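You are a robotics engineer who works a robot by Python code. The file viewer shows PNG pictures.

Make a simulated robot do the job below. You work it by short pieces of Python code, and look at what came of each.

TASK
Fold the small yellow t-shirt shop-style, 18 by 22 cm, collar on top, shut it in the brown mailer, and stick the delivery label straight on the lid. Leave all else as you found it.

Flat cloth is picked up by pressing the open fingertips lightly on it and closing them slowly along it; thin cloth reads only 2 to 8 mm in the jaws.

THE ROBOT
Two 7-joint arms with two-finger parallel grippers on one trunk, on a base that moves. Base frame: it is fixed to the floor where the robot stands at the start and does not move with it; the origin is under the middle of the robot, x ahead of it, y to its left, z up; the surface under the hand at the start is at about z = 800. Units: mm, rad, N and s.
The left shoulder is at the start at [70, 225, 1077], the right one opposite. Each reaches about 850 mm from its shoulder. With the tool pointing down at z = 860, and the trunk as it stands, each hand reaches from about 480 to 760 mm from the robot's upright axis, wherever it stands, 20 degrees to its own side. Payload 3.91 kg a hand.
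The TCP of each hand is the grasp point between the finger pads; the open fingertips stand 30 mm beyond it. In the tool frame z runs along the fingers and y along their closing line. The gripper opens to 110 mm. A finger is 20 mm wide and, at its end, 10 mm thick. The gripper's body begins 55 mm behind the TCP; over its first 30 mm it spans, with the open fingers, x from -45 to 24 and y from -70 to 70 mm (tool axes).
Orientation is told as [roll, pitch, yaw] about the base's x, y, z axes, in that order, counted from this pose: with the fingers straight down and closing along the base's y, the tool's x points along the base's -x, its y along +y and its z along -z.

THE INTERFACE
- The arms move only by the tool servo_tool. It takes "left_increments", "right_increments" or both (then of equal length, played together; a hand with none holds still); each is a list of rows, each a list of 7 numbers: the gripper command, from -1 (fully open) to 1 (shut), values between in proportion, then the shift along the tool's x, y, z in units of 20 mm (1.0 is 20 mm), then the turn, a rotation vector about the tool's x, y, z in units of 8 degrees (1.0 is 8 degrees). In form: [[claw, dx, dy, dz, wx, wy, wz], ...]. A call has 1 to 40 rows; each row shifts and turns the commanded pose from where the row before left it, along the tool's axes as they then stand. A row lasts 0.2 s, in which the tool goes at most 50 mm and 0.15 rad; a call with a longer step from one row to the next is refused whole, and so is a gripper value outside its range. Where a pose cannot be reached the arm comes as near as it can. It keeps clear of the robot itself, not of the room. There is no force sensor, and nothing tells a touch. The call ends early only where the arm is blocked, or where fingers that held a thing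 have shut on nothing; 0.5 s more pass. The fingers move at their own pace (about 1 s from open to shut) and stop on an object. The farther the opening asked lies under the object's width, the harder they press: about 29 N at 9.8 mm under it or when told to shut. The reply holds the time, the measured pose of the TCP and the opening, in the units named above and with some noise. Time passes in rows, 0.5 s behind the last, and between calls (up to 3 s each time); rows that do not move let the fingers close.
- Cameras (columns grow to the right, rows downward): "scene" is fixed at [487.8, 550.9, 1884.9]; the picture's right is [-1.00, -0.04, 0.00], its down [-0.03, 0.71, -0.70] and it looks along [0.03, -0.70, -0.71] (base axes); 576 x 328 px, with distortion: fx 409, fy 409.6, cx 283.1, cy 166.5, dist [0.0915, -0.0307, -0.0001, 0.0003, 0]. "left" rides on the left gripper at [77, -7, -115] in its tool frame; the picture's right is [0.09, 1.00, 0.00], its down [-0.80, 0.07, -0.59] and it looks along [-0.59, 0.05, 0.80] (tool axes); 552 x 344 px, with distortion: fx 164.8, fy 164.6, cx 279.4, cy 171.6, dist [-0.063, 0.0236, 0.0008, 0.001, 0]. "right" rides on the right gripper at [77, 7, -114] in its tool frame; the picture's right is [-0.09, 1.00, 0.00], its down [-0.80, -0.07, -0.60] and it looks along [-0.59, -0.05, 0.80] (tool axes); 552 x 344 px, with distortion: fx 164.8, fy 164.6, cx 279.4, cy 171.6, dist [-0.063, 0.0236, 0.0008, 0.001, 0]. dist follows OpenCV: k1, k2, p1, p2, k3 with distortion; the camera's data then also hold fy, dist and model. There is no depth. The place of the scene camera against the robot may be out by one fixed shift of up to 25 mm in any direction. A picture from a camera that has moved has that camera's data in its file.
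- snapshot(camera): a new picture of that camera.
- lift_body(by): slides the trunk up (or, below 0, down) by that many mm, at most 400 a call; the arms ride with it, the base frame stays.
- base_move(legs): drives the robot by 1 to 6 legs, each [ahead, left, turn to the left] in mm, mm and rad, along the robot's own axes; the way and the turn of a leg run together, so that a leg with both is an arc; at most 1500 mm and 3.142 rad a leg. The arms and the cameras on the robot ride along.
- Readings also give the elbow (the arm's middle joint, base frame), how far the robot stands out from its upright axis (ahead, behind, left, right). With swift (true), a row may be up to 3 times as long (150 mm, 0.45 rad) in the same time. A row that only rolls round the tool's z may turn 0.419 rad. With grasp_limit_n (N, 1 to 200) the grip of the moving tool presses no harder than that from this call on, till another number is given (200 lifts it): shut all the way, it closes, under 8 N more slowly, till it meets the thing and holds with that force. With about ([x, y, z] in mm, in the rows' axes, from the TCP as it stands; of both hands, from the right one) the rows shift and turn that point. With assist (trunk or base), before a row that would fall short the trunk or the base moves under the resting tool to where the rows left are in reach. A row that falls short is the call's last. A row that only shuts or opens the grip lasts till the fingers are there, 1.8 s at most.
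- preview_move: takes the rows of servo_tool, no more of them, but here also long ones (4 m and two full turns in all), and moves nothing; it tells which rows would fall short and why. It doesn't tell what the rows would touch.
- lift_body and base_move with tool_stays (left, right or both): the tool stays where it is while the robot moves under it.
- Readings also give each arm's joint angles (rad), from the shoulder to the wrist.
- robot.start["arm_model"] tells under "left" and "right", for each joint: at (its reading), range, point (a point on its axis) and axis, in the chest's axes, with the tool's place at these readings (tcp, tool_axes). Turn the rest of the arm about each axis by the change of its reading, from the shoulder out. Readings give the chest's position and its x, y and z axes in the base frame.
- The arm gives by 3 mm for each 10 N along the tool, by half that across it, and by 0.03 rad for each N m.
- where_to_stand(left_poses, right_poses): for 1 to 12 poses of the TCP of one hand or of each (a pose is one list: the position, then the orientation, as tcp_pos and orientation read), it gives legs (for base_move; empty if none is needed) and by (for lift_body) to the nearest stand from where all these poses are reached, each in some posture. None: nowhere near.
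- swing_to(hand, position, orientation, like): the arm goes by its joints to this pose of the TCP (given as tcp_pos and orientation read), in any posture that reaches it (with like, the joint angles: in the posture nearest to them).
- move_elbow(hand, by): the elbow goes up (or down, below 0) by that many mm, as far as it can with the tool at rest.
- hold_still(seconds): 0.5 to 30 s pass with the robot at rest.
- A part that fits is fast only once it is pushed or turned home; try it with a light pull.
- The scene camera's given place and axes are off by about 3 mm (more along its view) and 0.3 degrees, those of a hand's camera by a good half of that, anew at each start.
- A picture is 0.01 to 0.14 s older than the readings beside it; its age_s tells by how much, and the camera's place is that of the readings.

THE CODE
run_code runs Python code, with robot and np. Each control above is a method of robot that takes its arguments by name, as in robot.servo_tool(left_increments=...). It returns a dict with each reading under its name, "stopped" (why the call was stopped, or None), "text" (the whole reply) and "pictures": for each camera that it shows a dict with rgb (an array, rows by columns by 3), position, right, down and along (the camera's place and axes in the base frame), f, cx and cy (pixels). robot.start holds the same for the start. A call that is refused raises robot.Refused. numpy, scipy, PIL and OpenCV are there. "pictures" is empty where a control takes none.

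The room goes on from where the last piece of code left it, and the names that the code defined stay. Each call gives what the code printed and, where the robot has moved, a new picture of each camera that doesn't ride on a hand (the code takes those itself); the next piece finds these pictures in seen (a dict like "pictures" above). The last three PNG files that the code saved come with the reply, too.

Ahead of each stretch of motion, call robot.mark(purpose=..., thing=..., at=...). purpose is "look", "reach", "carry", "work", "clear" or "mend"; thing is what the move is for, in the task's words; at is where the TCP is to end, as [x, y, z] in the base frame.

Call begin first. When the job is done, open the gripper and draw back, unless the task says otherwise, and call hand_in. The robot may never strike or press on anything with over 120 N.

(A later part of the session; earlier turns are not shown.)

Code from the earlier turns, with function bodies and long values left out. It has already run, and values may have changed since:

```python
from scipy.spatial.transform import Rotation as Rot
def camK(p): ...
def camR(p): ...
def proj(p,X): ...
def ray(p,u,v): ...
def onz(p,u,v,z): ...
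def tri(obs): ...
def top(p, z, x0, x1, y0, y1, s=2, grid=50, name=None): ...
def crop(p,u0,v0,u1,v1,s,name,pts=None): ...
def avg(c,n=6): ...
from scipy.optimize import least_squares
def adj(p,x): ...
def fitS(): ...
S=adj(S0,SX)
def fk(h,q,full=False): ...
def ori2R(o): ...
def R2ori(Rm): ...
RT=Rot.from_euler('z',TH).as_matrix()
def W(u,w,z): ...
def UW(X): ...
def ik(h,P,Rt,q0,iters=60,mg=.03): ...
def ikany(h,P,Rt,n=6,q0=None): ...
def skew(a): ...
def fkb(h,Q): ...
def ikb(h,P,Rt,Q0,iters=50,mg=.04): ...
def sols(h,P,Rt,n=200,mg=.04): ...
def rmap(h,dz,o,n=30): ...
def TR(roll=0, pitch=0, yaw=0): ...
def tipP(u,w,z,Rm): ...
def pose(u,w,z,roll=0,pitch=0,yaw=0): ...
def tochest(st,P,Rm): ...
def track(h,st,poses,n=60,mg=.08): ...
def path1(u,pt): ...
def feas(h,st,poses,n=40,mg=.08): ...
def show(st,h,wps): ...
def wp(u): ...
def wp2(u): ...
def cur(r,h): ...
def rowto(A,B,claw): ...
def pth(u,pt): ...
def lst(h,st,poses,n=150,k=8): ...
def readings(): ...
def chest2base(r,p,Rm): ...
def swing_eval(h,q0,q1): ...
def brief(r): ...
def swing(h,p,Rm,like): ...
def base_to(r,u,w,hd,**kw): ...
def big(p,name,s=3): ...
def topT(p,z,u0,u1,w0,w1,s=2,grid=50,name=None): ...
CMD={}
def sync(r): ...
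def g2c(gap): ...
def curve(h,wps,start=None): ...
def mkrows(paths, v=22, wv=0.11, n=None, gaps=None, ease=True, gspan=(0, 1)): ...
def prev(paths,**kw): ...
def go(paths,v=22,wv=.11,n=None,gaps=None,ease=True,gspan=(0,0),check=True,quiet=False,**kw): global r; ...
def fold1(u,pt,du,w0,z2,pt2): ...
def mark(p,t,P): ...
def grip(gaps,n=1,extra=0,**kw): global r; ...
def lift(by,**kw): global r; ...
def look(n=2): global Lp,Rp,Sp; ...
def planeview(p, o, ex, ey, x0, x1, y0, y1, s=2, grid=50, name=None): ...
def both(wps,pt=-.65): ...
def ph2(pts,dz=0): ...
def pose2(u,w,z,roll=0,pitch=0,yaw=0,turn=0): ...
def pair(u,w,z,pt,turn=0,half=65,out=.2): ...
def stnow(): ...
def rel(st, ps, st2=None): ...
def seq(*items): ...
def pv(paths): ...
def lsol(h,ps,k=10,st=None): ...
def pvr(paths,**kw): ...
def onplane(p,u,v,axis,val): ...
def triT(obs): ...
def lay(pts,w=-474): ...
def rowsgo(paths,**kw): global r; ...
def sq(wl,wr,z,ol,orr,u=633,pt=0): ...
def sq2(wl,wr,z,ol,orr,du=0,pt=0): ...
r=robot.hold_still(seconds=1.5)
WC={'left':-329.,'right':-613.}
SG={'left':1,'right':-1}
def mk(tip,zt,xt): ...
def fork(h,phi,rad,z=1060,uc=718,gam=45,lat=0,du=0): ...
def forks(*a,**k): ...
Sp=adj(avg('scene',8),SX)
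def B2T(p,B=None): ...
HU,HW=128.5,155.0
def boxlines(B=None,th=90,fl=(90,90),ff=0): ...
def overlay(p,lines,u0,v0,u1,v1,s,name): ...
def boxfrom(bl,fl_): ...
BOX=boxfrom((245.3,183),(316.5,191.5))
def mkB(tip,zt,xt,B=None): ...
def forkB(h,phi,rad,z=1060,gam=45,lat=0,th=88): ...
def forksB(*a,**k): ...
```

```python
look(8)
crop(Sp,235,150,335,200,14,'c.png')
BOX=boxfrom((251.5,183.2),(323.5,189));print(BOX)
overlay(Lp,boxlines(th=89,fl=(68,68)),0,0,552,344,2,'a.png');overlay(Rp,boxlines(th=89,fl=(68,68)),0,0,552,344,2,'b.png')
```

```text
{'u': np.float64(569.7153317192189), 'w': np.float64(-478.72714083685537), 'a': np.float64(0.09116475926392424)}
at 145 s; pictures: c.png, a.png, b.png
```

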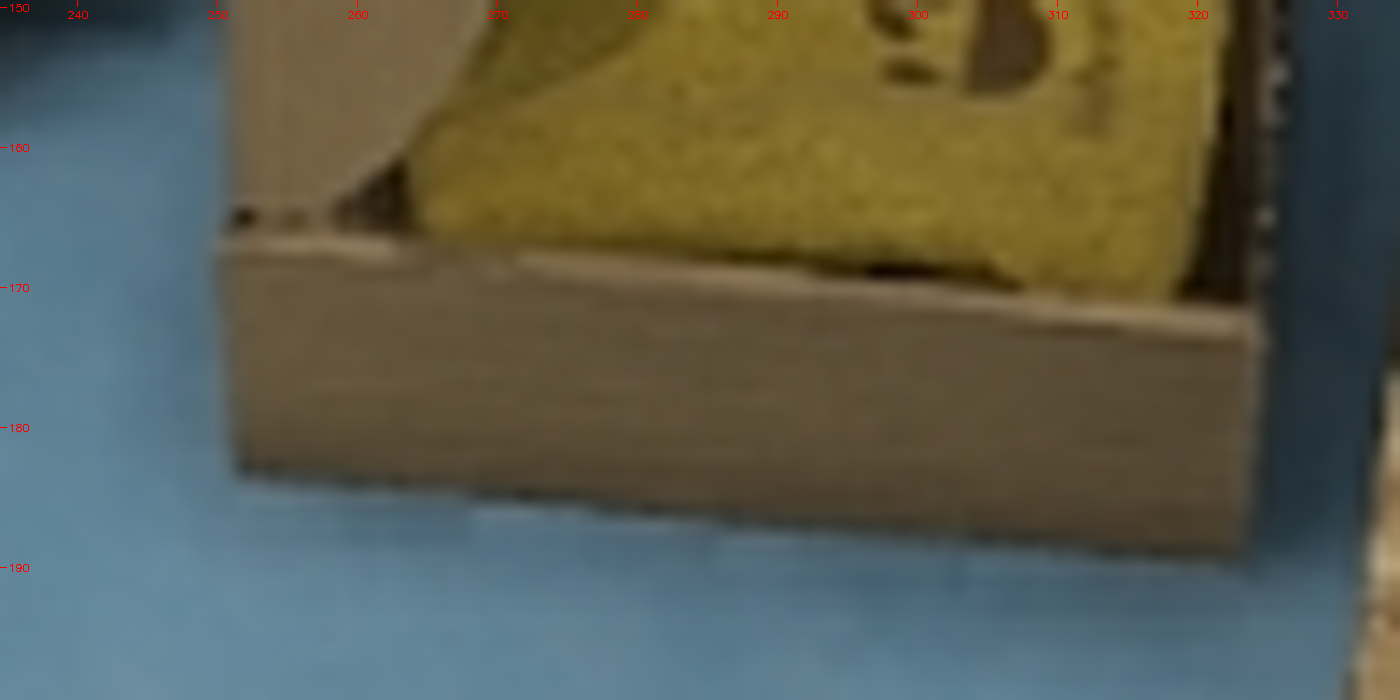

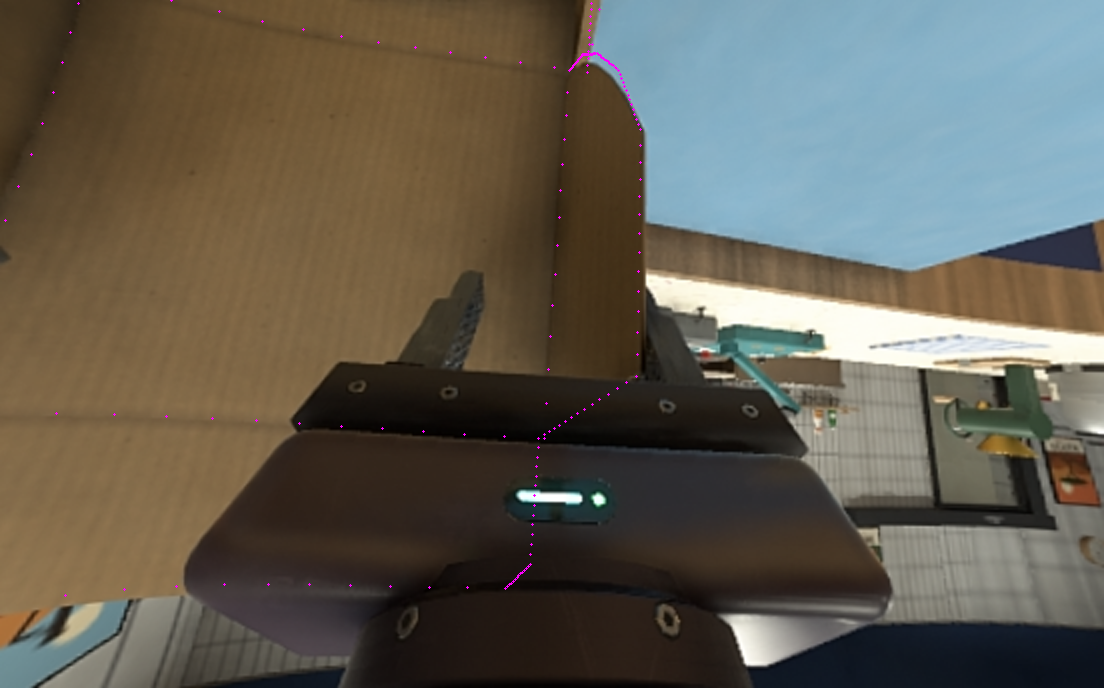

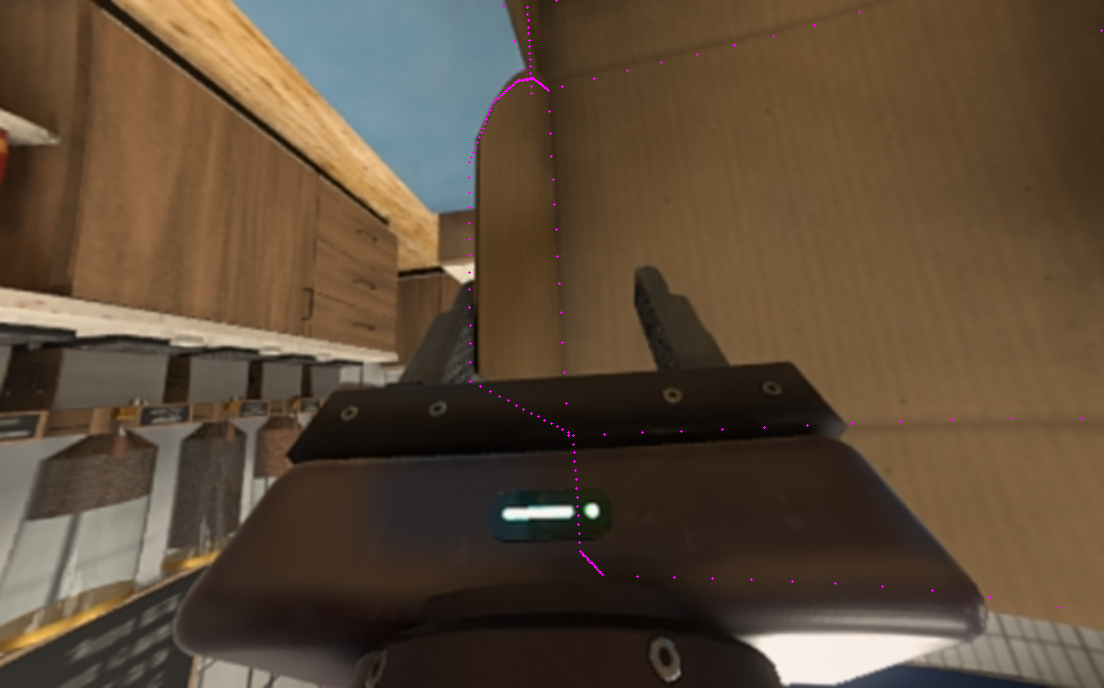

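```python
def lidP(s,w,n,th):
    t=np.radians(th);return np.array([127-s*np.cos(t)-n*np.sin(t),w,884+s*np.sin(t)-n*np.cos(t)])
def lidV(s,w,n,th):
    t=np.radians(th);return np.array([-s*np.cos(t)-n*np.sin(t),w,s*np.sin(t)-n*np.cos(t)])
def ffork(phi,rad,lead=0,w=45,gam=40,th=89,off=0):
    f=np.radians(phi);f2=np.radians(phi+lead);g=np.radians(gam)
    tip=lidP(249+rad*np.cos(f)+off*np.sin(f),w,rad*np.sin(f)-off*np.cos(f),th);d=lidV(np.cos(f2),0,np.sin(f2),th);e=np.array([0,1.,0])
    return mkB(tip,-d*np.cos(g)+e*np.sin(g),-d*np.sin(g)-e*np.cos(g))
def side(h,th,fl,s=185,d=54,gam=30,yaw=20,back=0):
    # closed fingertips on the outer face of a side flap at angle fl
    f=np.radians(fl);g=np.radians(gam);y=np.radians(yaw)
    tip=lidP(s,SG[h]*(142+d*np.cos(f)+5+back),d*np.sin(f),th);dd=np.array([-np.sin(y),SG[h]*np.cos(y),0]);e=np.array([0,0,1.])
    return mkB(tip,-dd*np.cos(g)-e*np.sin(g),dd*np.sin(g)-e*np.cos(g))
out1={h:forkB(h,88,112,z=1110,th=89) for h in WC}
Lw=[forkB('left',55,130,z=1100,th=89),side('left',89,50,back=45)]
Rw=[ffork(50,135,w=-70,gam=35),ffork(0,100)]
p={'left':[out1['left']]+Lw+[Lw[-1]]*6,'right':[out1['right']]+Rw+[ffork(0,35)]+[ffork(f,35,6) for f in (22,44,66,88,110)]}
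print(pvr(p,v=32,wv=.14),len(mkrows(p,v=32,wv=.14)['left']))
for q in Rw: print(UW(q[0]+30*q[1][:,2]))
```

```text
left hand would fall short: row 18, 19, 20, 21, 22 (row 18: the arm would meet the robot's body; short by 13.0 mm and 0.087 rad; another posture of the arm reaches the last pose) || right hand would fall short: row 16, 17, 18, 19, 20, 21, 22, 23, 24, 25, 26, 27, 28, 29, 30, 31, 32, 33, 34, 35, 36, 37, 38, 39, 40 (row 16: the arm would meet the robot's body; short by 4.0 mm and 0.052 rad; another posture of the arm reaches the last pose) 40
[ 593.75 -546.82 1217.92]
[ 686.03 -422.91 1232.95]
at 145 s; pictures: scene
```

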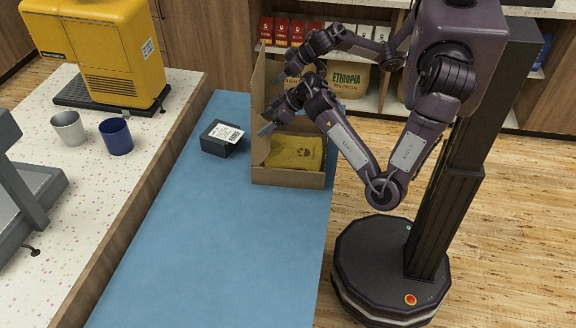

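```python
def lst2(h,poses,st=None,k=6,idx=(0,-1)):
    a=track(h,st or stnow(),poses,200,.06)
    if a is None: print('none');return
    o=np.argsort(a[0,:,4]+a[0,:,5]*.1)
    for i in o[np.linspace(0,len(o)-1,min(k,len(o))).astype(int)]: print('  ',*[a[j,i] for j in idx])
    return a
for gam in [40,55]:
  for w in [45,0]:
    print(gam,w);lst2('right',[ffork(0,100,w=w,gam=gam)]+[ffork(f,35,6*(f>0),w=w,gam=gam) for f in (0,22,44,66,88,110)],k=4,idx=(0,4,-1))
print('side');lst2('left',[side('left',89,50,back=45),side('left',89,97),side('left',60,97),side('left',25,97)],k=5)
```

```text
40 45
   [ 1.7   0.28 -1.31  1.02 -1.41  0.48  0.78] [ 1.05  0.84 -1.44  2.04  0.01 -0.41 -0.17] [ 0.8   0.62 -1.64  1.63  0.84  0.2  -0.92]
   [ 1.7   0.28 -1.31  1.02 -1.41  0.48  0.78] [ 1.05  0.84 -1.44  2.04  0.01 -0.41 -0.17] [ 0.8   0.62 -1.64  1.63  0.84  0.2  -0.92]
   [ 1.78  0.31 -1.49  1.08 -1.27  0.61  0.87] [ 1.22  0.84 -1.64  2.04  0.09 -0.41 -0.1 ] [ 0.93  0.6  -1.82  1.61  0.97  0.13 -0.84]
   [ 2.26  0.23 -2.48  1.32  0.1   0.95  1.82] [ 1.94  0.55 -2.49  2.02  0.52 -0.5   0.32] [ 1.33  0.36 -2.47  1.51  1.41 -0.23 -0.59]
40 0
   [ 1.73  0.38 -1.38  1.06 -1.41  0.56  0.73] [ 1.04  0.97 -1.42  2.07  0.   -0.3  -0.15] [ 0.76  0.73 -1.58  1.66  0.81  0.28 -0.88]
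   [ 1.76  0.39 -1.44  1.08 -1.36  0.61  0.76] [ 1.11  0.98 -1.5   2.07  0.03 -0.3  -0.13] [ 0.82  0.73 -1.65  1.65  0.86  0.26 -0.85]
   [ 2.03  0.43 -1.97  1.26 -0.8   0.9   1.14] [ 1.65  0.9  -2.14  2.06  0.3  -0.32  0.07] [ 1.19  0.6  -2.22  1.58  1.23  0.02 -0.64]
   [ 2.27  0.31 -2.51  1.35  0.06  1.    1.73] [ 1.93  0.72 -2.5   2.05  0.5  -0.37  0.23] [ 1.33  0.49 -2.46  1.54  1.4  -0.13 -0.56]
55 45
   [ 1.44  0.35 -0.98  1.08 -1.41  0.4   0.69] [ 0.72  0.77 -0.97  1.9  -0.32 -0.01 -0.32] [ 0.57  0.66 -1.12  1.64  0.17  0.48 -1.1 ]
   [ 1.47  0.37 -1.05  1.1  -1.36  0.45  0.72] [ 0.78  0.8  -1.06  1.9  -0.27 -0.   -0.28] [ 0.62  0.68 -1.2   1.63  0.24  0.47 -1.05]
   [ 1.81  0.5  -1.74  1.3  -0.68  0.82  1.17] [ 1.46  0.84 -1.92  1.9   0.22  0.    0.04] [ 1.16  0.64 -2.    1.56  0.88  0.29 -0.65]
   [ 2.14  0.35 -2.48  1.35  0.37  0.88  1.89] [ 1.88  0.6  -2.5   1.88  0.62 -0.09  0.3 ] [ 1.43  0.44 -2.49  1.48  1.24  0.04 -0.44]
55 0
   [ 1.48  0.45 -1.06  1.09 -1.41  0.51  0.65] [ 0.73  0.9  -0.98  1.91 -0.3   0.1  -0.27] [ 0.57  0.76 -1.11  1.64  0.2   0.55 -1.03]
   [ 1.51  0.47 -1.13  1.11 -1.35  0.57  0.68] [ 0.8   0.93 -1.07  1.91 -0.24  0.11 -0.24] [ 0.63  0.78 -1.2   1.64  0.28  0.54 -0.99]
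   [ 1.9   0.58 -1.9   1.34 -0.55  0.92  1.22] [ 1.59  0.92 -2.09  1.91  0.3   0.1   0.08] [ 1.23  0.71 -2.12  1.55  0.98  0.33 -0.56]
   [ 2.14  0.45 -2.47  1.36  0.31  0.95  1.8 ] [ 1.88  0.75 -2.5   1.89  0.58  0.04  0.25] [ 1.41  0.57 -2.46  1.5   1.23  0.16 -0.42]
side
   [ 0.28  0.78  0.06  1.62 -1.41  0.12  0.55] [-0.35  0.56  0.05  1.89 -1.06 -0.03  0.25]
   [ 0.31  1.08 -0.25  1.7  -1.05  0.36  0.71] [-0.29  0.97 -0.31  1.94 -0.61  0.15  0.46]
   [ 0.87  1.36 -1.12  1.76 -0.57  0.53  0.95] [ 0.47  1.29 -1.35  1.97 -0.09  0.23  0.74]
   [ 1.73  1.36 -2.13  1.78 -0.29  0.58  1.11] [ 1.31  1.21 -2.34  1.97  0.24  0.22  0.91]
   [ 2.02  1.3  -2.51  1.79 -0.13  0.59  1.19] [ 1.42  1.16 -2.5   1.96  0.32  0.21  0.95]
at 145 s; pictures: none, as the robot has not moved
```

```python
FK=dict(w=20,gam=50)
for g1 in [30,15]:
    o1={h:forkB(h,85,118,z=1085,th=89,gam=g1+5) for h in WC}
    Lw=[forkB('left',50,130,z=1085,th=89,gam=g1),side('left',89,50,back=45)]
    Rw=[ffork(55,125,w=-90,gam=65-g1/2),ffork(0,100,**FK)]
    p={'left':[o1['left']]+Lw+[Lw[-1]]*6,'right':[o1['right']]+Rw+[ffork(0,35,**FK)]+[ffork(f,35,6,**FK) for f in (22,44,66,88,110)]}
    print(g1,pvr(p,v=34,wv=.14),len(mkrows(p,v=34,wv=.14)['left']))
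```

```text
30 left hand would fall short: row 6, 7, 8, 9, 10, 11, 12 (row 6: joint 4 at its end (1 is at the shoulder); short by 6.0 mm and 0.035 rad; another posture of the arm reaches the last pose) 40
15 left hand would fall short: row 6, 7, 8, 9, 10, 11, 12, 13, 14, 15, 16, 17, 18, 19, 20, 21, 22, 23 (row 6: joint 3, 7 at its end (1 is at the shoulder); short by 4.0 mm and 0.035 rad; another posture of the arm reaches the last pose) 41
at 145 s; pictures: scene
```

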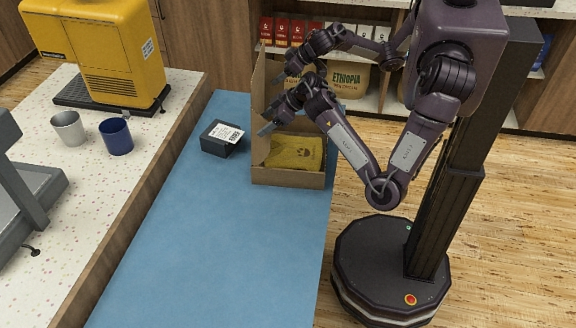

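```python
g1=30
o1={'right':forkB('right',85,118,z=1085,th=89,gam=35),'left':forkB('left',86,98,z=1080,th=89,gam=40)}
Lw=[forkB('left',48,120,z=1075,th=89,gam=30),side('left',89,45,back=50)]
Rw=[ffork(55,125,w=-90,gam=50),ffork(0,100,**FK)]
p={'left':[o1['left']]+Lw,'right':[o1['right']]+Rw}
t=pvr(p,v=30,wv=.13);print(t)
for h in p:
    for q in p[h]: print(h,UW(q[0]+30*q[1][:,2]))
if 'short' not in t:
    mark('reach','brown mailer',ffork(0,35,**FK)[0])
    go(p,v=30,wv=.13,gaps={'left':0,'right':30},gspan=(.3,.7))
    look(4);big(Lp,'a.png',2);big(Rp,'b.png',2)
```

```text
every row is in reach
left [ 581.88 -328.16 1080.  ]
left [ 583.82 -254.21 1075.  ]
left [ 633.54 -236.73 1068.31]
right [ 589.49 -629.84 1085.  ]
right [ 596.85 -566.62 1202.86]
right [ 688.3  -447.8  1232.95]
t 151.2 stopped None
 left tip(uwz) [ 633.5 -235.6 1067.8] ori [-0.01 -1.05 -1.12] gap 0.0 q [ 0.26  0.95 -0.07  1.67 -1.23  0.27  0.62]
 right tip(uwz) [ 687.7 -446.7 1232.3] ori [-0.03 -0.87  1.68] gap 28.9 q [ 1.58  0.45 -1.21  1.17 -1.32  0.54  0.78]
 base uw [ 101.4 -472.7] hd 0.001 chest z 1334.0
at 151 s; pictures: scene, a.png, b.png
```

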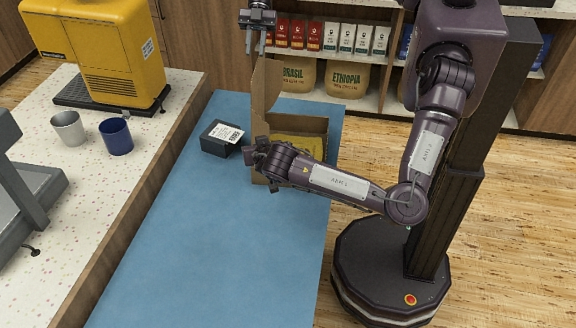

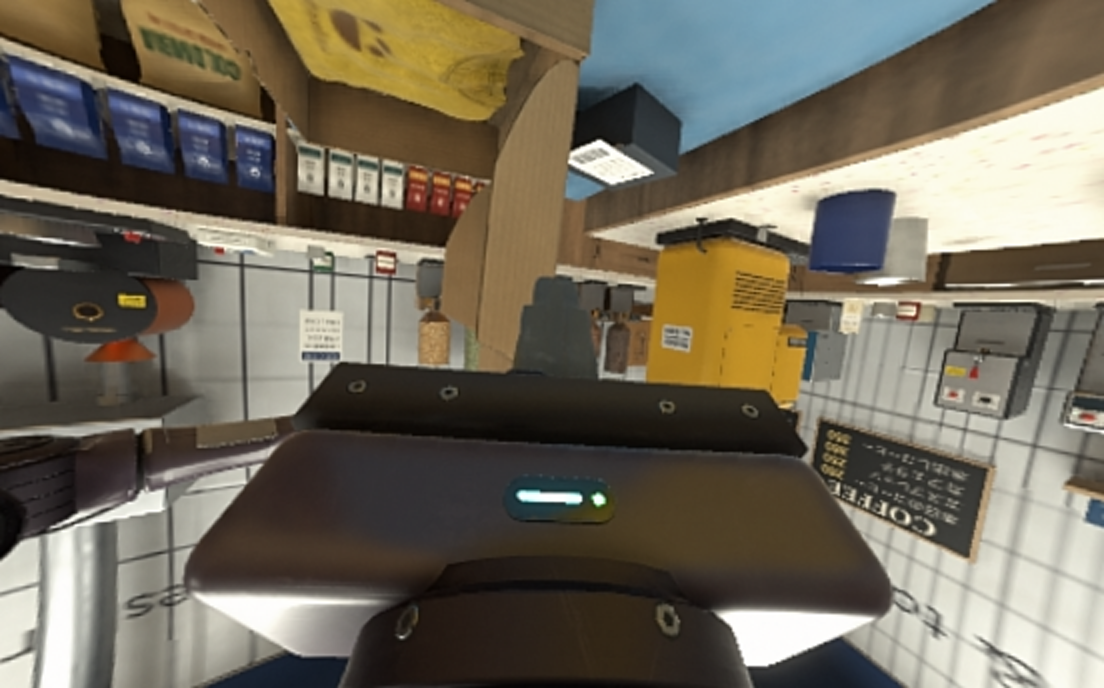

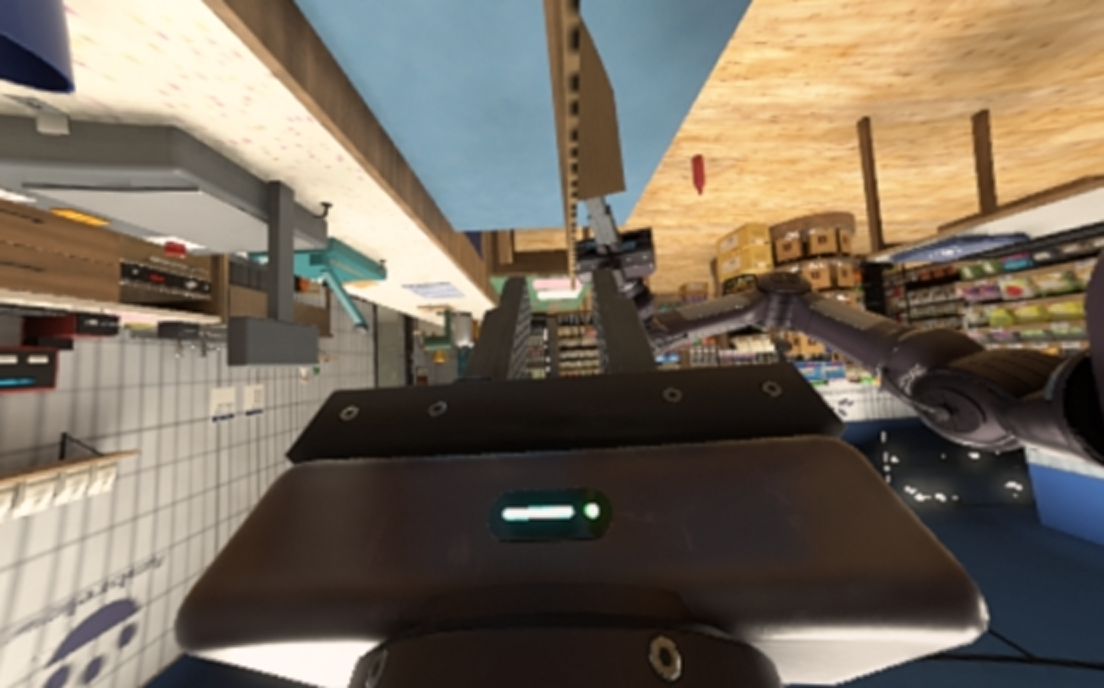

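```python
def T2B(p):
    c,s=np.cos(BOX['a']),np.sin(BOX['a']);d=np.array(p)-[BOX['u'],BOX['w'],0];return np.array([c*d[0]+s*d[1],-s*d[0]+c*d[1],d[2]])
for uv in [(286.3,10),(286.7,60),(287,110),(286.8,140)]: print(T2B(onplane(Rp,*uv,2,1211)))
print('left flap corner',T2B(triT([(Rp,312,95),(Lp,238.5,168)])[0]))
overlay(Rp,boxlines(th=88,fl=(60,60)),150,0,450,200,4,'a.png');overlay(Lp,boxlines(th=88,fl=(60,60)),100,0,400,200,4,'b.png')
FK=dict(w=30,gam=30,th=88)
p={'right':[ffork(0,95,**FK),ffork(0,35,**FK)]+[ffork(f,35,6,**FK) for f in (22,44,66,88,108)]}
print(pvr(p,v=30,wv=.13))
```

```text
[ 110.16  -91.86 1211.  ]
[ 110.27  -69.78 1211.  ]
[ 110.66  -16.62 1211.  ]
[ 111.83   76.26 1211.  ]
left flap corner [  56.29  177.64 1096.9 ]
every row is in reach
at 151 s; pictures: scene, a.png, b.png
```

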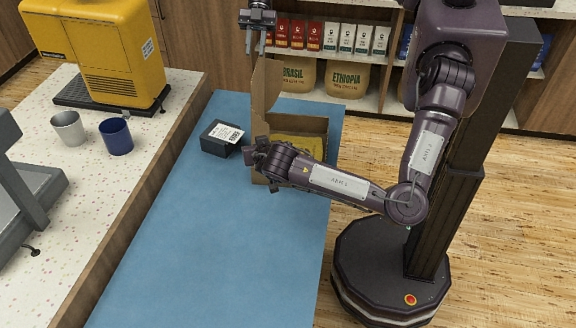

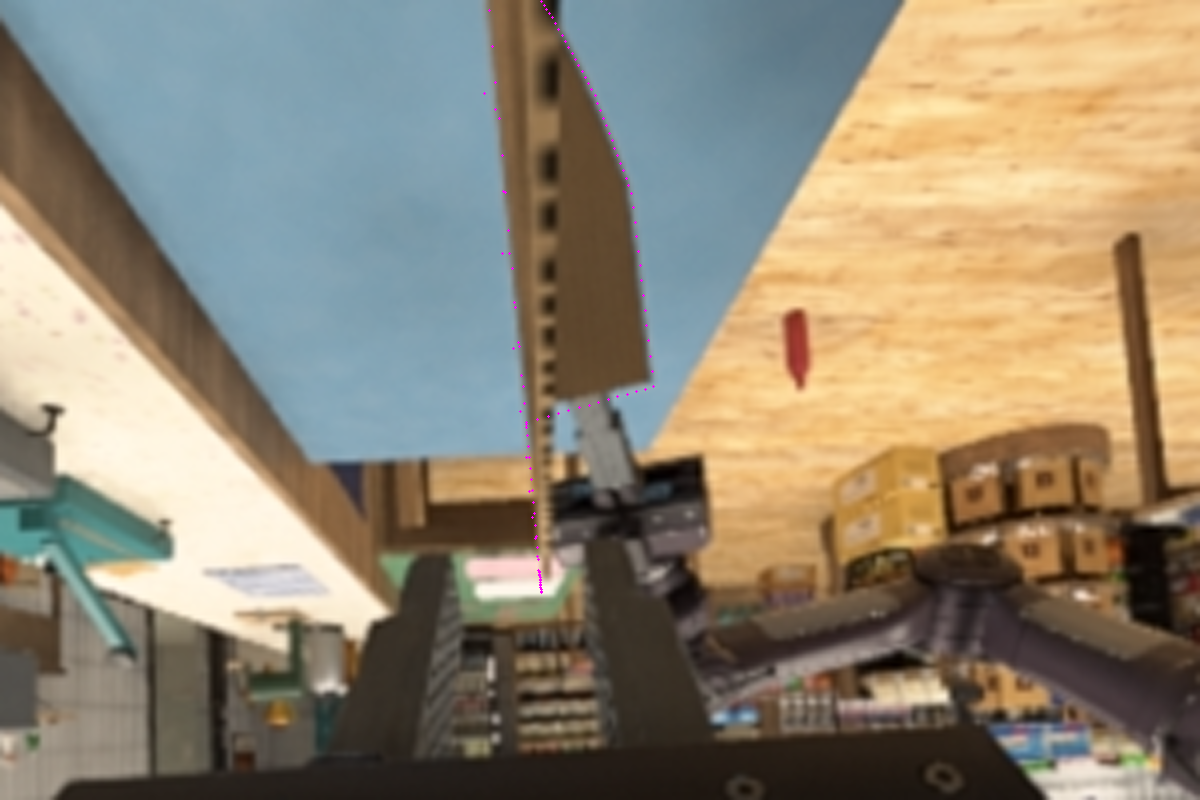

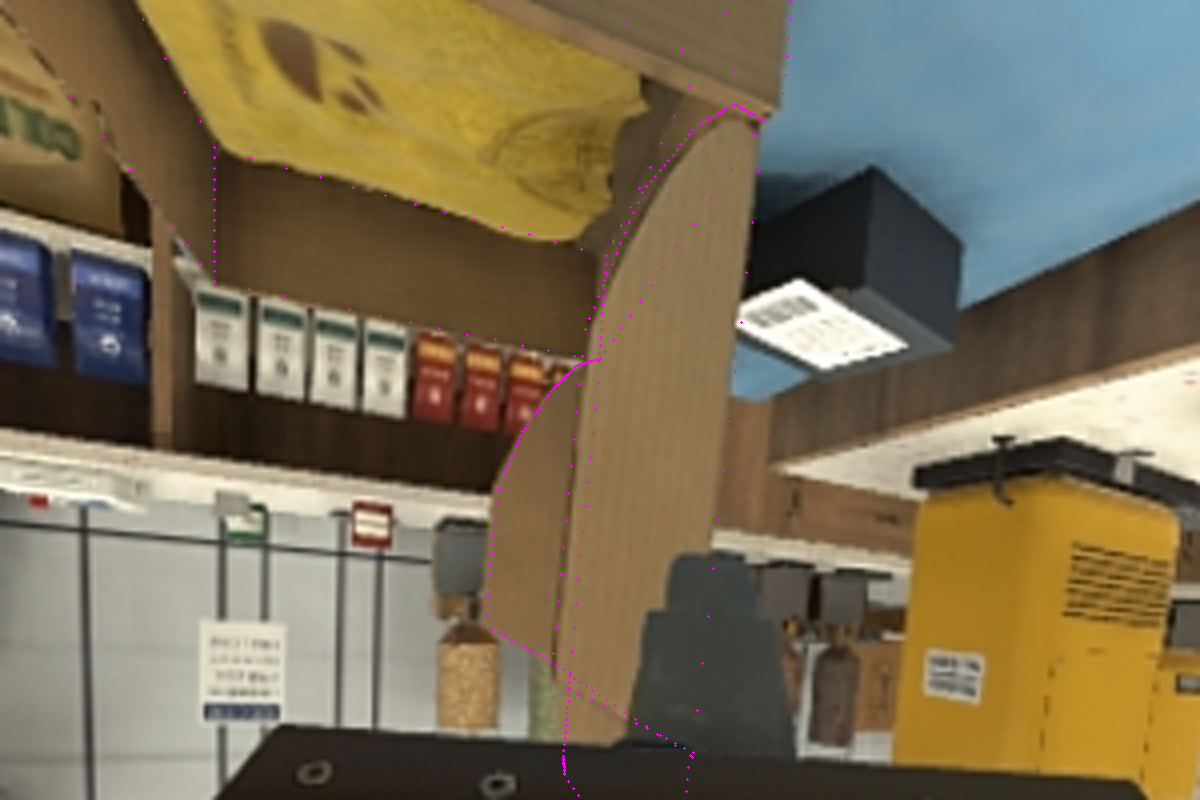

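```python
FK=dict(w=30,gam=30,th=87.1)
mark('work','brown mailer',ffork(108,35,5,off=2,**FK)[0])
go({'right':[ffork(0,92,**FK),ffork(0,35,**FK)]},v=20,gaps={'right':7},gspan=(.75,1),quiet=True)
go({'right':[ffork(f,35,5,off=2,**FK) for f in (12,28,44,60,76,92,108)]},wv=.12)
look(3);big(Lp,'a.png',2);big(Rp,'b.png',2);crop(Sp,200,20,380,210,5,'c.png')
```

```text
t 157.7 stopped None
 left tip(uwz) [ 633.9 -235.5 1067.2] ori [-0.01 -1.05 -1.12] gap 0.0 q [ 0.26  0.94 -0.07  1.66 -1.23  0.27  0.62]
 right tip(uwz) [ 646.1 -441.4 1121.1] ori [-1.96  0.22  2.14] gap 9.1 q [ 0.99  0.55 -2.01  1.67  1.25 -0.08 -0.88]
 base uw [ 101.5 -472.7] hd 0.001 chest z 1334.7
at 158 s; pictures: scene, a.png, b.png, c.png
```

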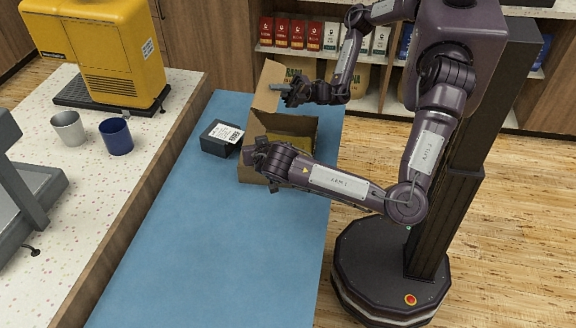

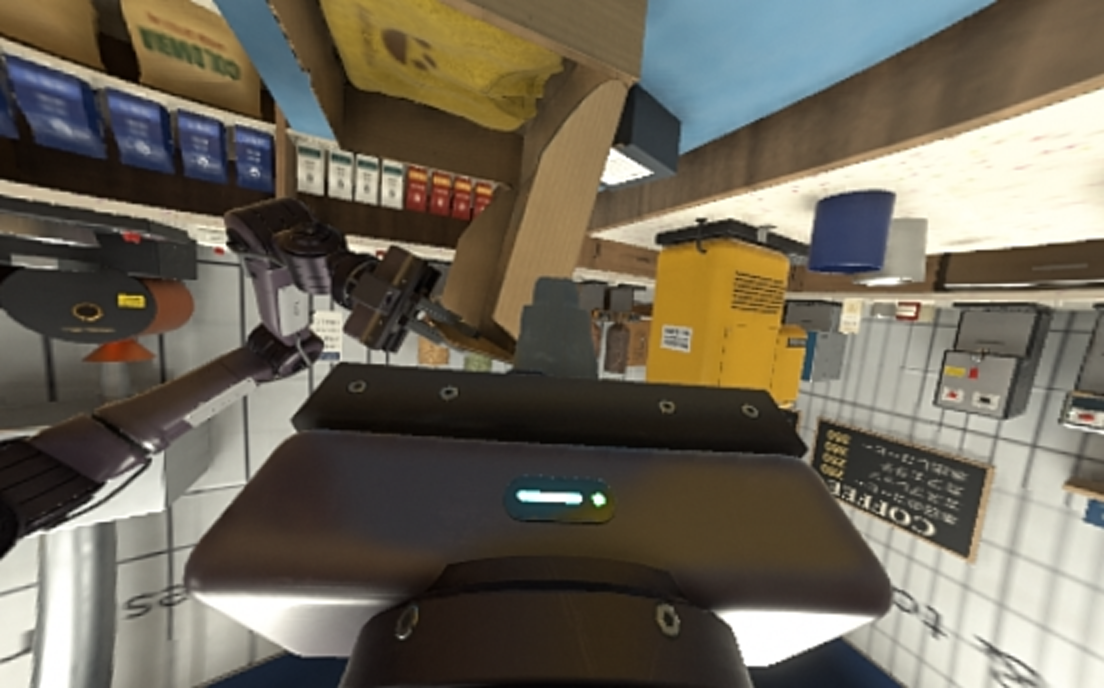

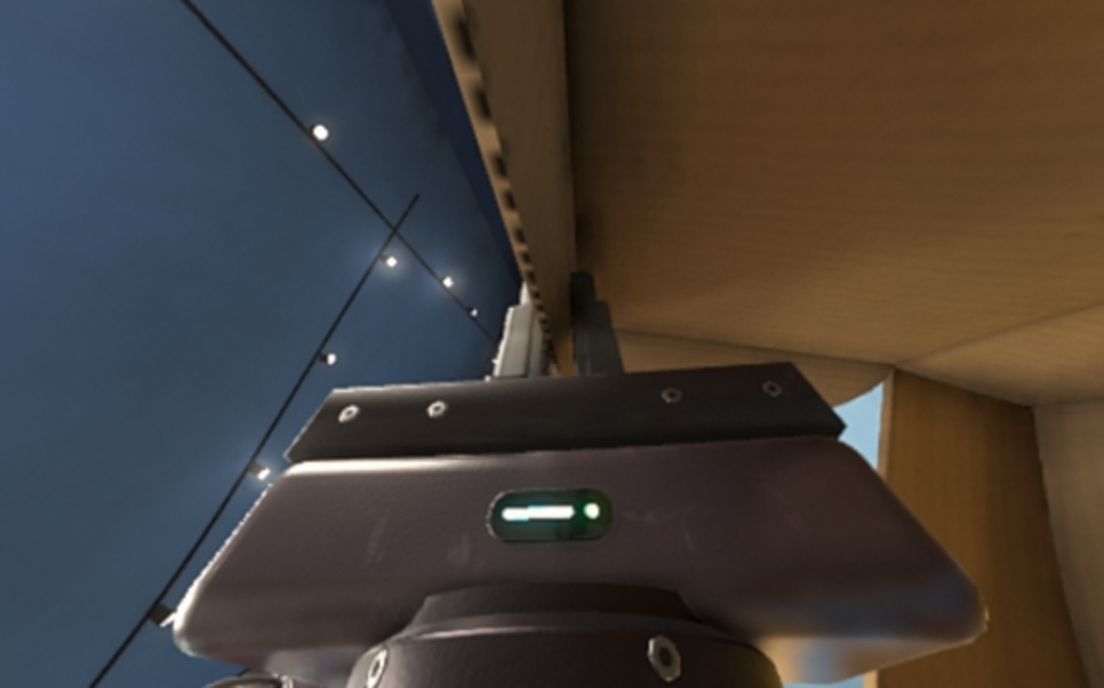

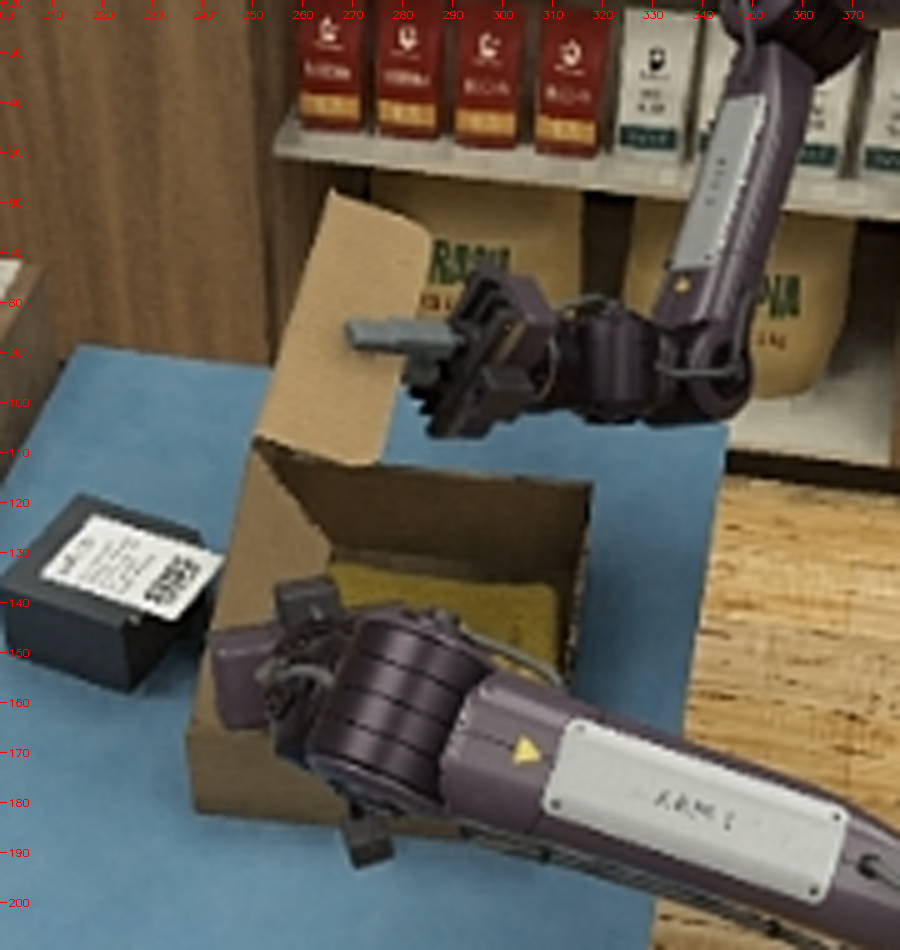

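```python
look(8)
crop(Sp,195,50,330,195,8,'c.png')
def fitbox(obs,x0,free=(0,1,2,3,4)):
    # obs: (pic,fn(th,ff)->box point,u,v)
    x0=np.array(x0,float)
    def res(y):
        x=x0.copy();x[list(free)]=y;B=dict(u=x[0],w=x[1],a=x[2])
        return np.concatenate([proj(p,B2T(fn(x[3],x[4]),B)@RT.T)[0]-[u,v] for p,fn,u,v in obs])
    s=least_squares(res,x0[list(free)],x_scale=np.array([1,1,.005,.3,.5])[list(free)]);x=x0.copy();x[list(free)]=s.x
    print(x,s.fun.round(1));return dict(u=x[0],w=x[1],a=x[2]),x[3],x[4]
C=lambda *p:(lambda th,ff:np.array(p,float))
LC=lambda w:(lambda th,ff:lidP(249,w,0,th))
BOX,th,ff=fitbox([(Sp,C(HU,HW,800),238.5,181.7),(Sp,C(HU,HW,882),236.7,166),(Sp,C(-HU,-HW,882),318,115.8),(Sp,LC(140),249.8,107),(Sp,LC(-140),265.7,57),(Lp,C(HU,HW,882),320,40.5)],[610,-475,.08,77,90],free=(0,1,2,3))
overlay(Sp,boxlines(th=th,fl=(60,60),ff=88),220,25,340,200,6,'a.png');overlay(Rp,boxlines(th=th,fl=(60,60),ff=88),150,0,552,300,3,'b.png')
print(B2T([[HU,HW,882],[HU,-HW,882],[HU,-40,882]]))
```

```text
[ 615.74 -478.24    0.05   76.61   90.  ] [-0.4 -1.  -0.5 -1.4  0.4 -0.6  0.1 -0.8  0.1  0.1  0.3 -1.6]
[[ 735.63 -316.49  882.  ]
 [ 752.46 -626.03  882.  ]
 [ 746.22 -511.2   882.  ]]
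at 158 s; pictures: c.png, a.png, b.png
```

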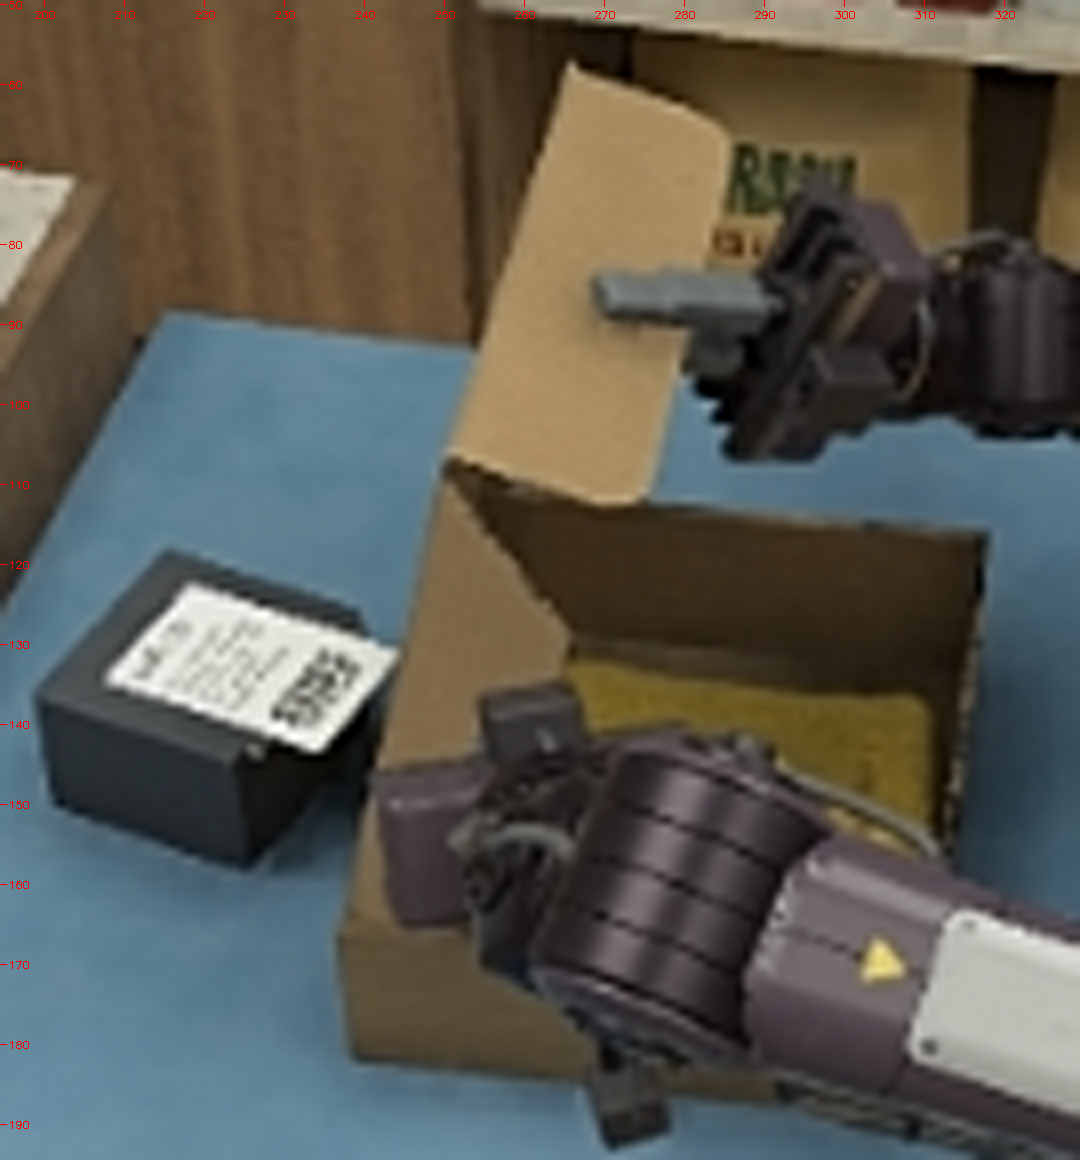

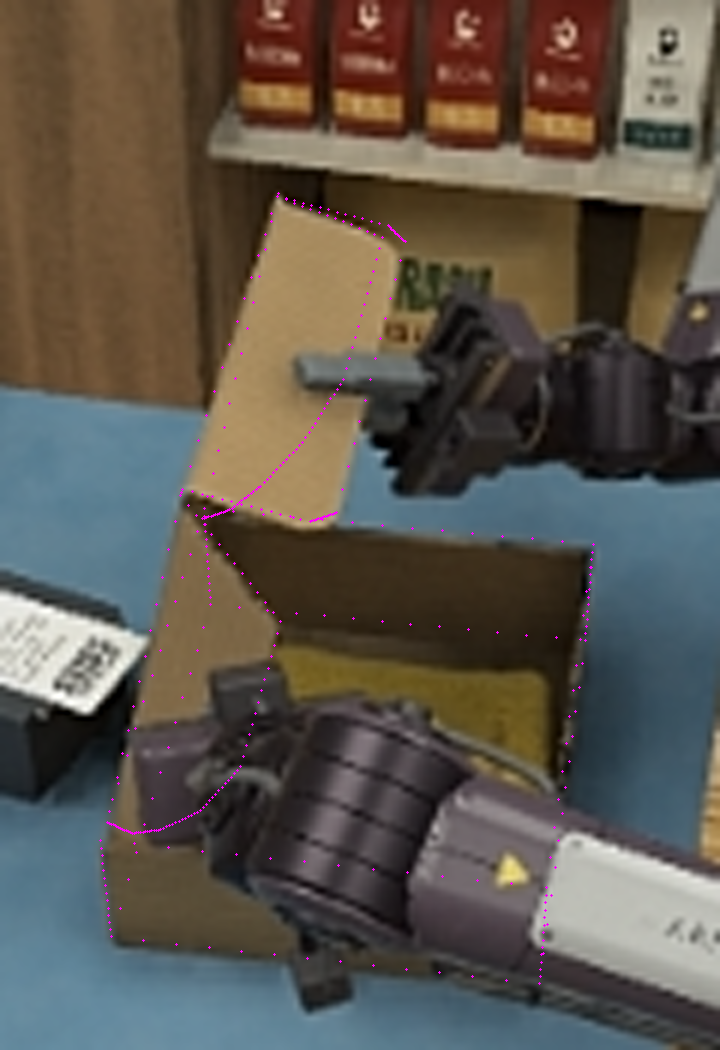

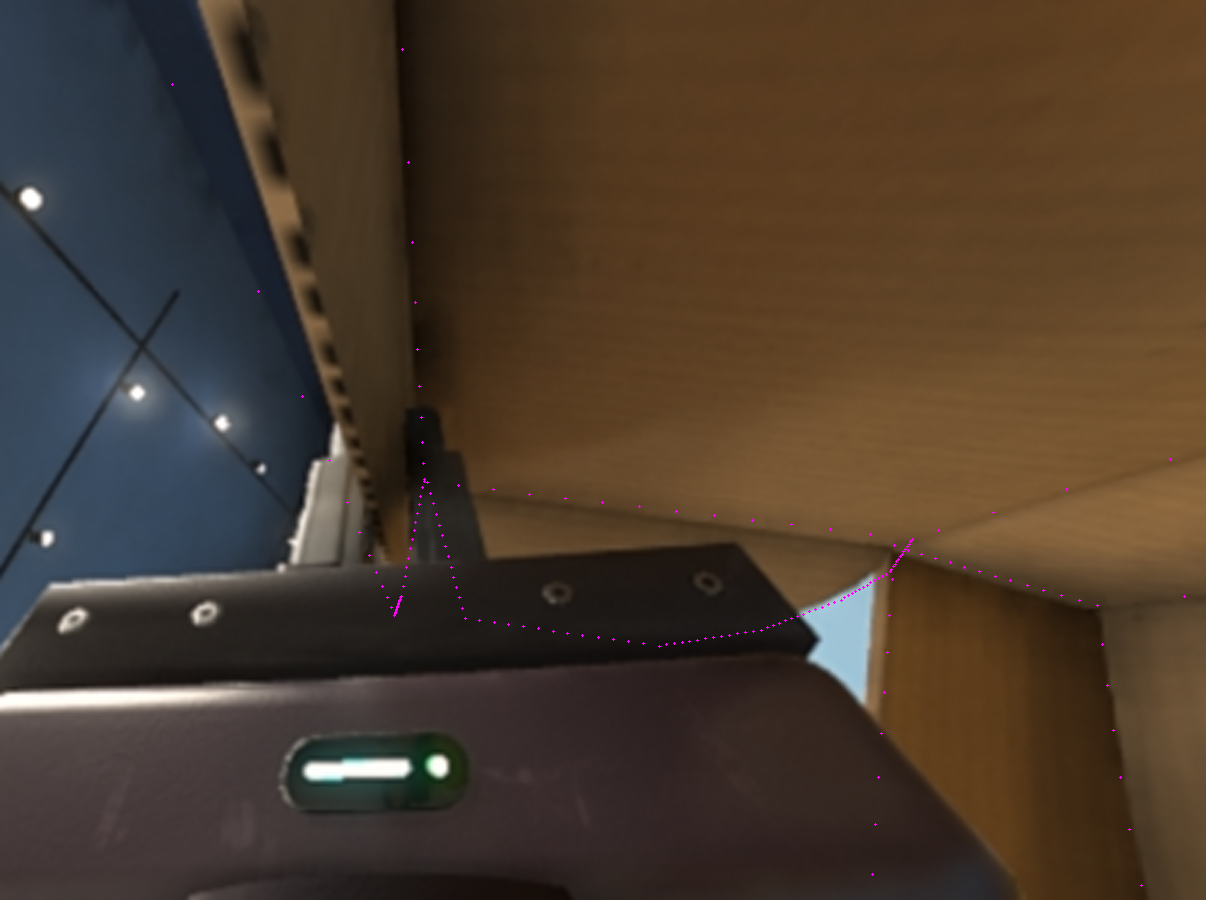

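```python
tipR=T2B(UW(CMD['right'][0]+30*CMD['right'][1][:,2]));print(tipR)
wl=float(tipR[1])
p={'right':[ffork(78,36,8,w=wl,gam=30,th=80,off=1),ffork(58,42,3,w=wl,gam=30,th=84),ffork(48,70,0,w=wl-15,gam=32,th=86)]}
q={'right':[ffork(48,125,0,w=-90,gam=45,th=86),mkB([20,-235,1160],[.45,.7,-.55],[-.25,-.5,-.8]),side('right',86,45,back=45)],'left':[CMD['left'],CMD['left'],side('left',86,45,back=45)]}
mark('clear','brown mailer',p['right'][-1][0])
print(pvr({'right':p['right']+q['right']},v=30,wv=.13))
go(p,v=14,wv=.1,gaps={'right':45},gspan=(.15,.6))
look(3);big(Lp,'a.png',2);crop(Sp,200,20,380,210,5,'c.png')
```

```text
[  33.85   34.97 1122.06]
every row is in reach
t 160.7 stopped None
 left tip(uwz) [ 633.8 -235.6 1067.2] ori [-0.01 -1.05 -1.12] gap 0.0 q [ 0.26  0.94 -0.07  1.66 -1.23  0.27  0.62]
 right tip(uwz) [ 667.7 -456.1 1175.2] ori [-0.98 -0.33  2.08] gap 45.6 q [ 1.46  0.82 -1.45  2.06 -0.67 -0.46  0.64]
 base uw [ 101.4 -472.7] hd 0.001 chest z 1334.9
at 161 s; pictures: scene, a.png, c.png
```

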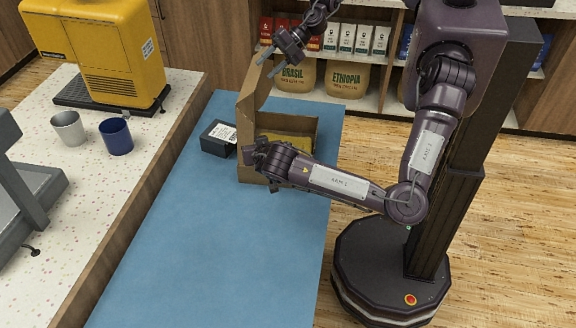

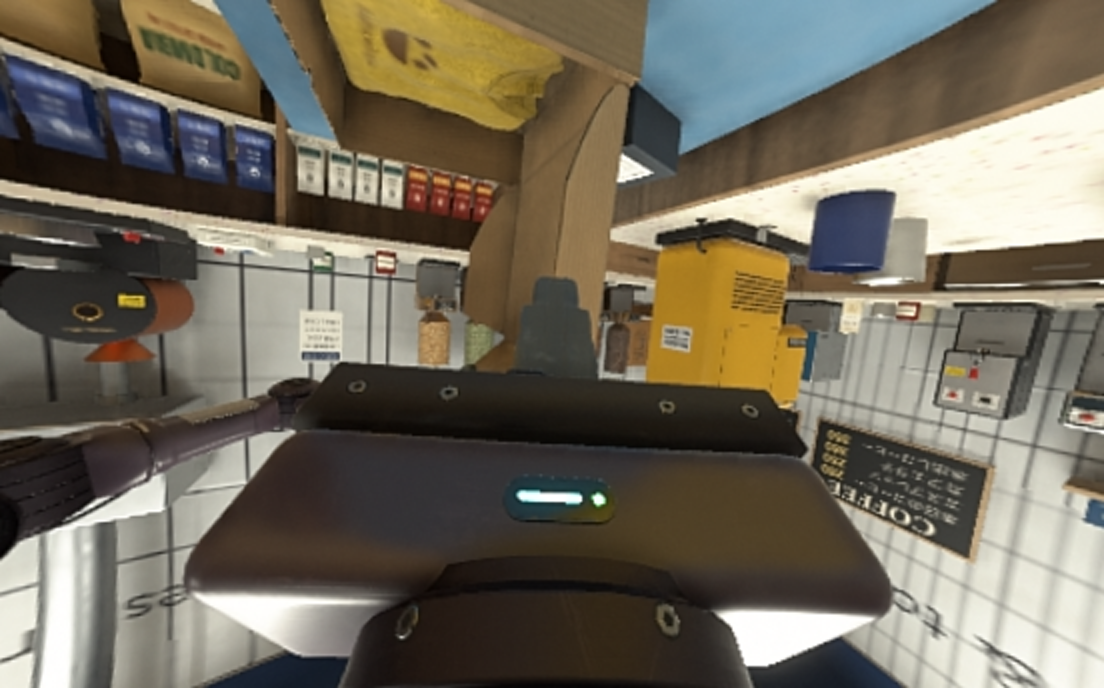

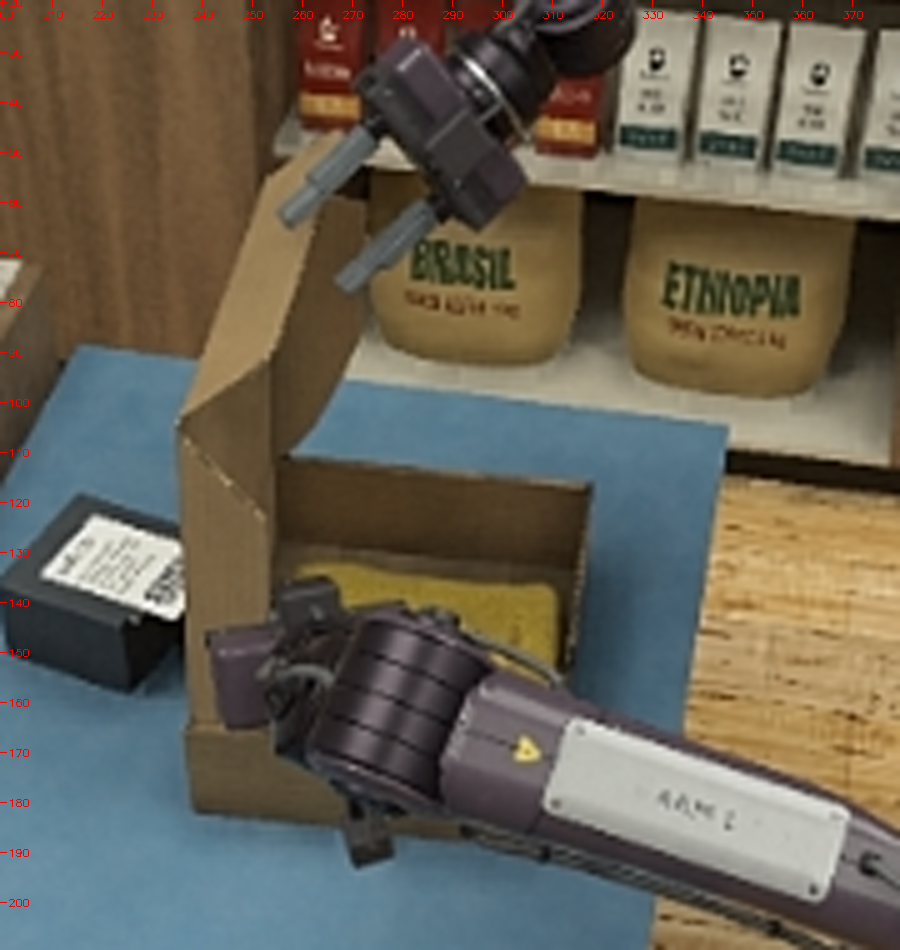

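```python
import inspect
print(BOX)
brief(r)
look(3)
```

```text
{'u': np.float64(615.7363170214095), 'w': np.float64(-478.23691393055987), 'a': np.float64(0.05433483330065708)}
t 160.7 stopped None
 left tip(uwz) [ 633.8 -235.6 1067.2] ori [-0.01 -1.05 -1.12] gap 0.0 q [ 0.26  0.94 -0.07  1.66 -1.23  0.27  0.62]
 right tip(uwz) [ 667.7 -456.1 1175.2] ori [-0.98 -0.33  2.08] gap 45.6 q [ 1.46  0.82 -1.45  2.06 -0.67 -0.46  0.64]
 base uw [ 101.4 -472.7] hd 0.001 chest z 1334.9
at 161 s; pictures: none, as the robot has not moved
```

```python
overlay(Sp,boxlines(th=86,fl=(60,60),ff=45),180,60,400,260,5,'a.png')
overlay(Lp,boxlines(th=86,fl=(60,60),ff=45),0,0,552,344,2,'b.png')
overlay(Rp,boxlines(th=86,fl=(60,60),ff=45),0,0,552,344,2,'c.png')
```

```text
at 161 s; pictures: a.png, b.png, c.png
```

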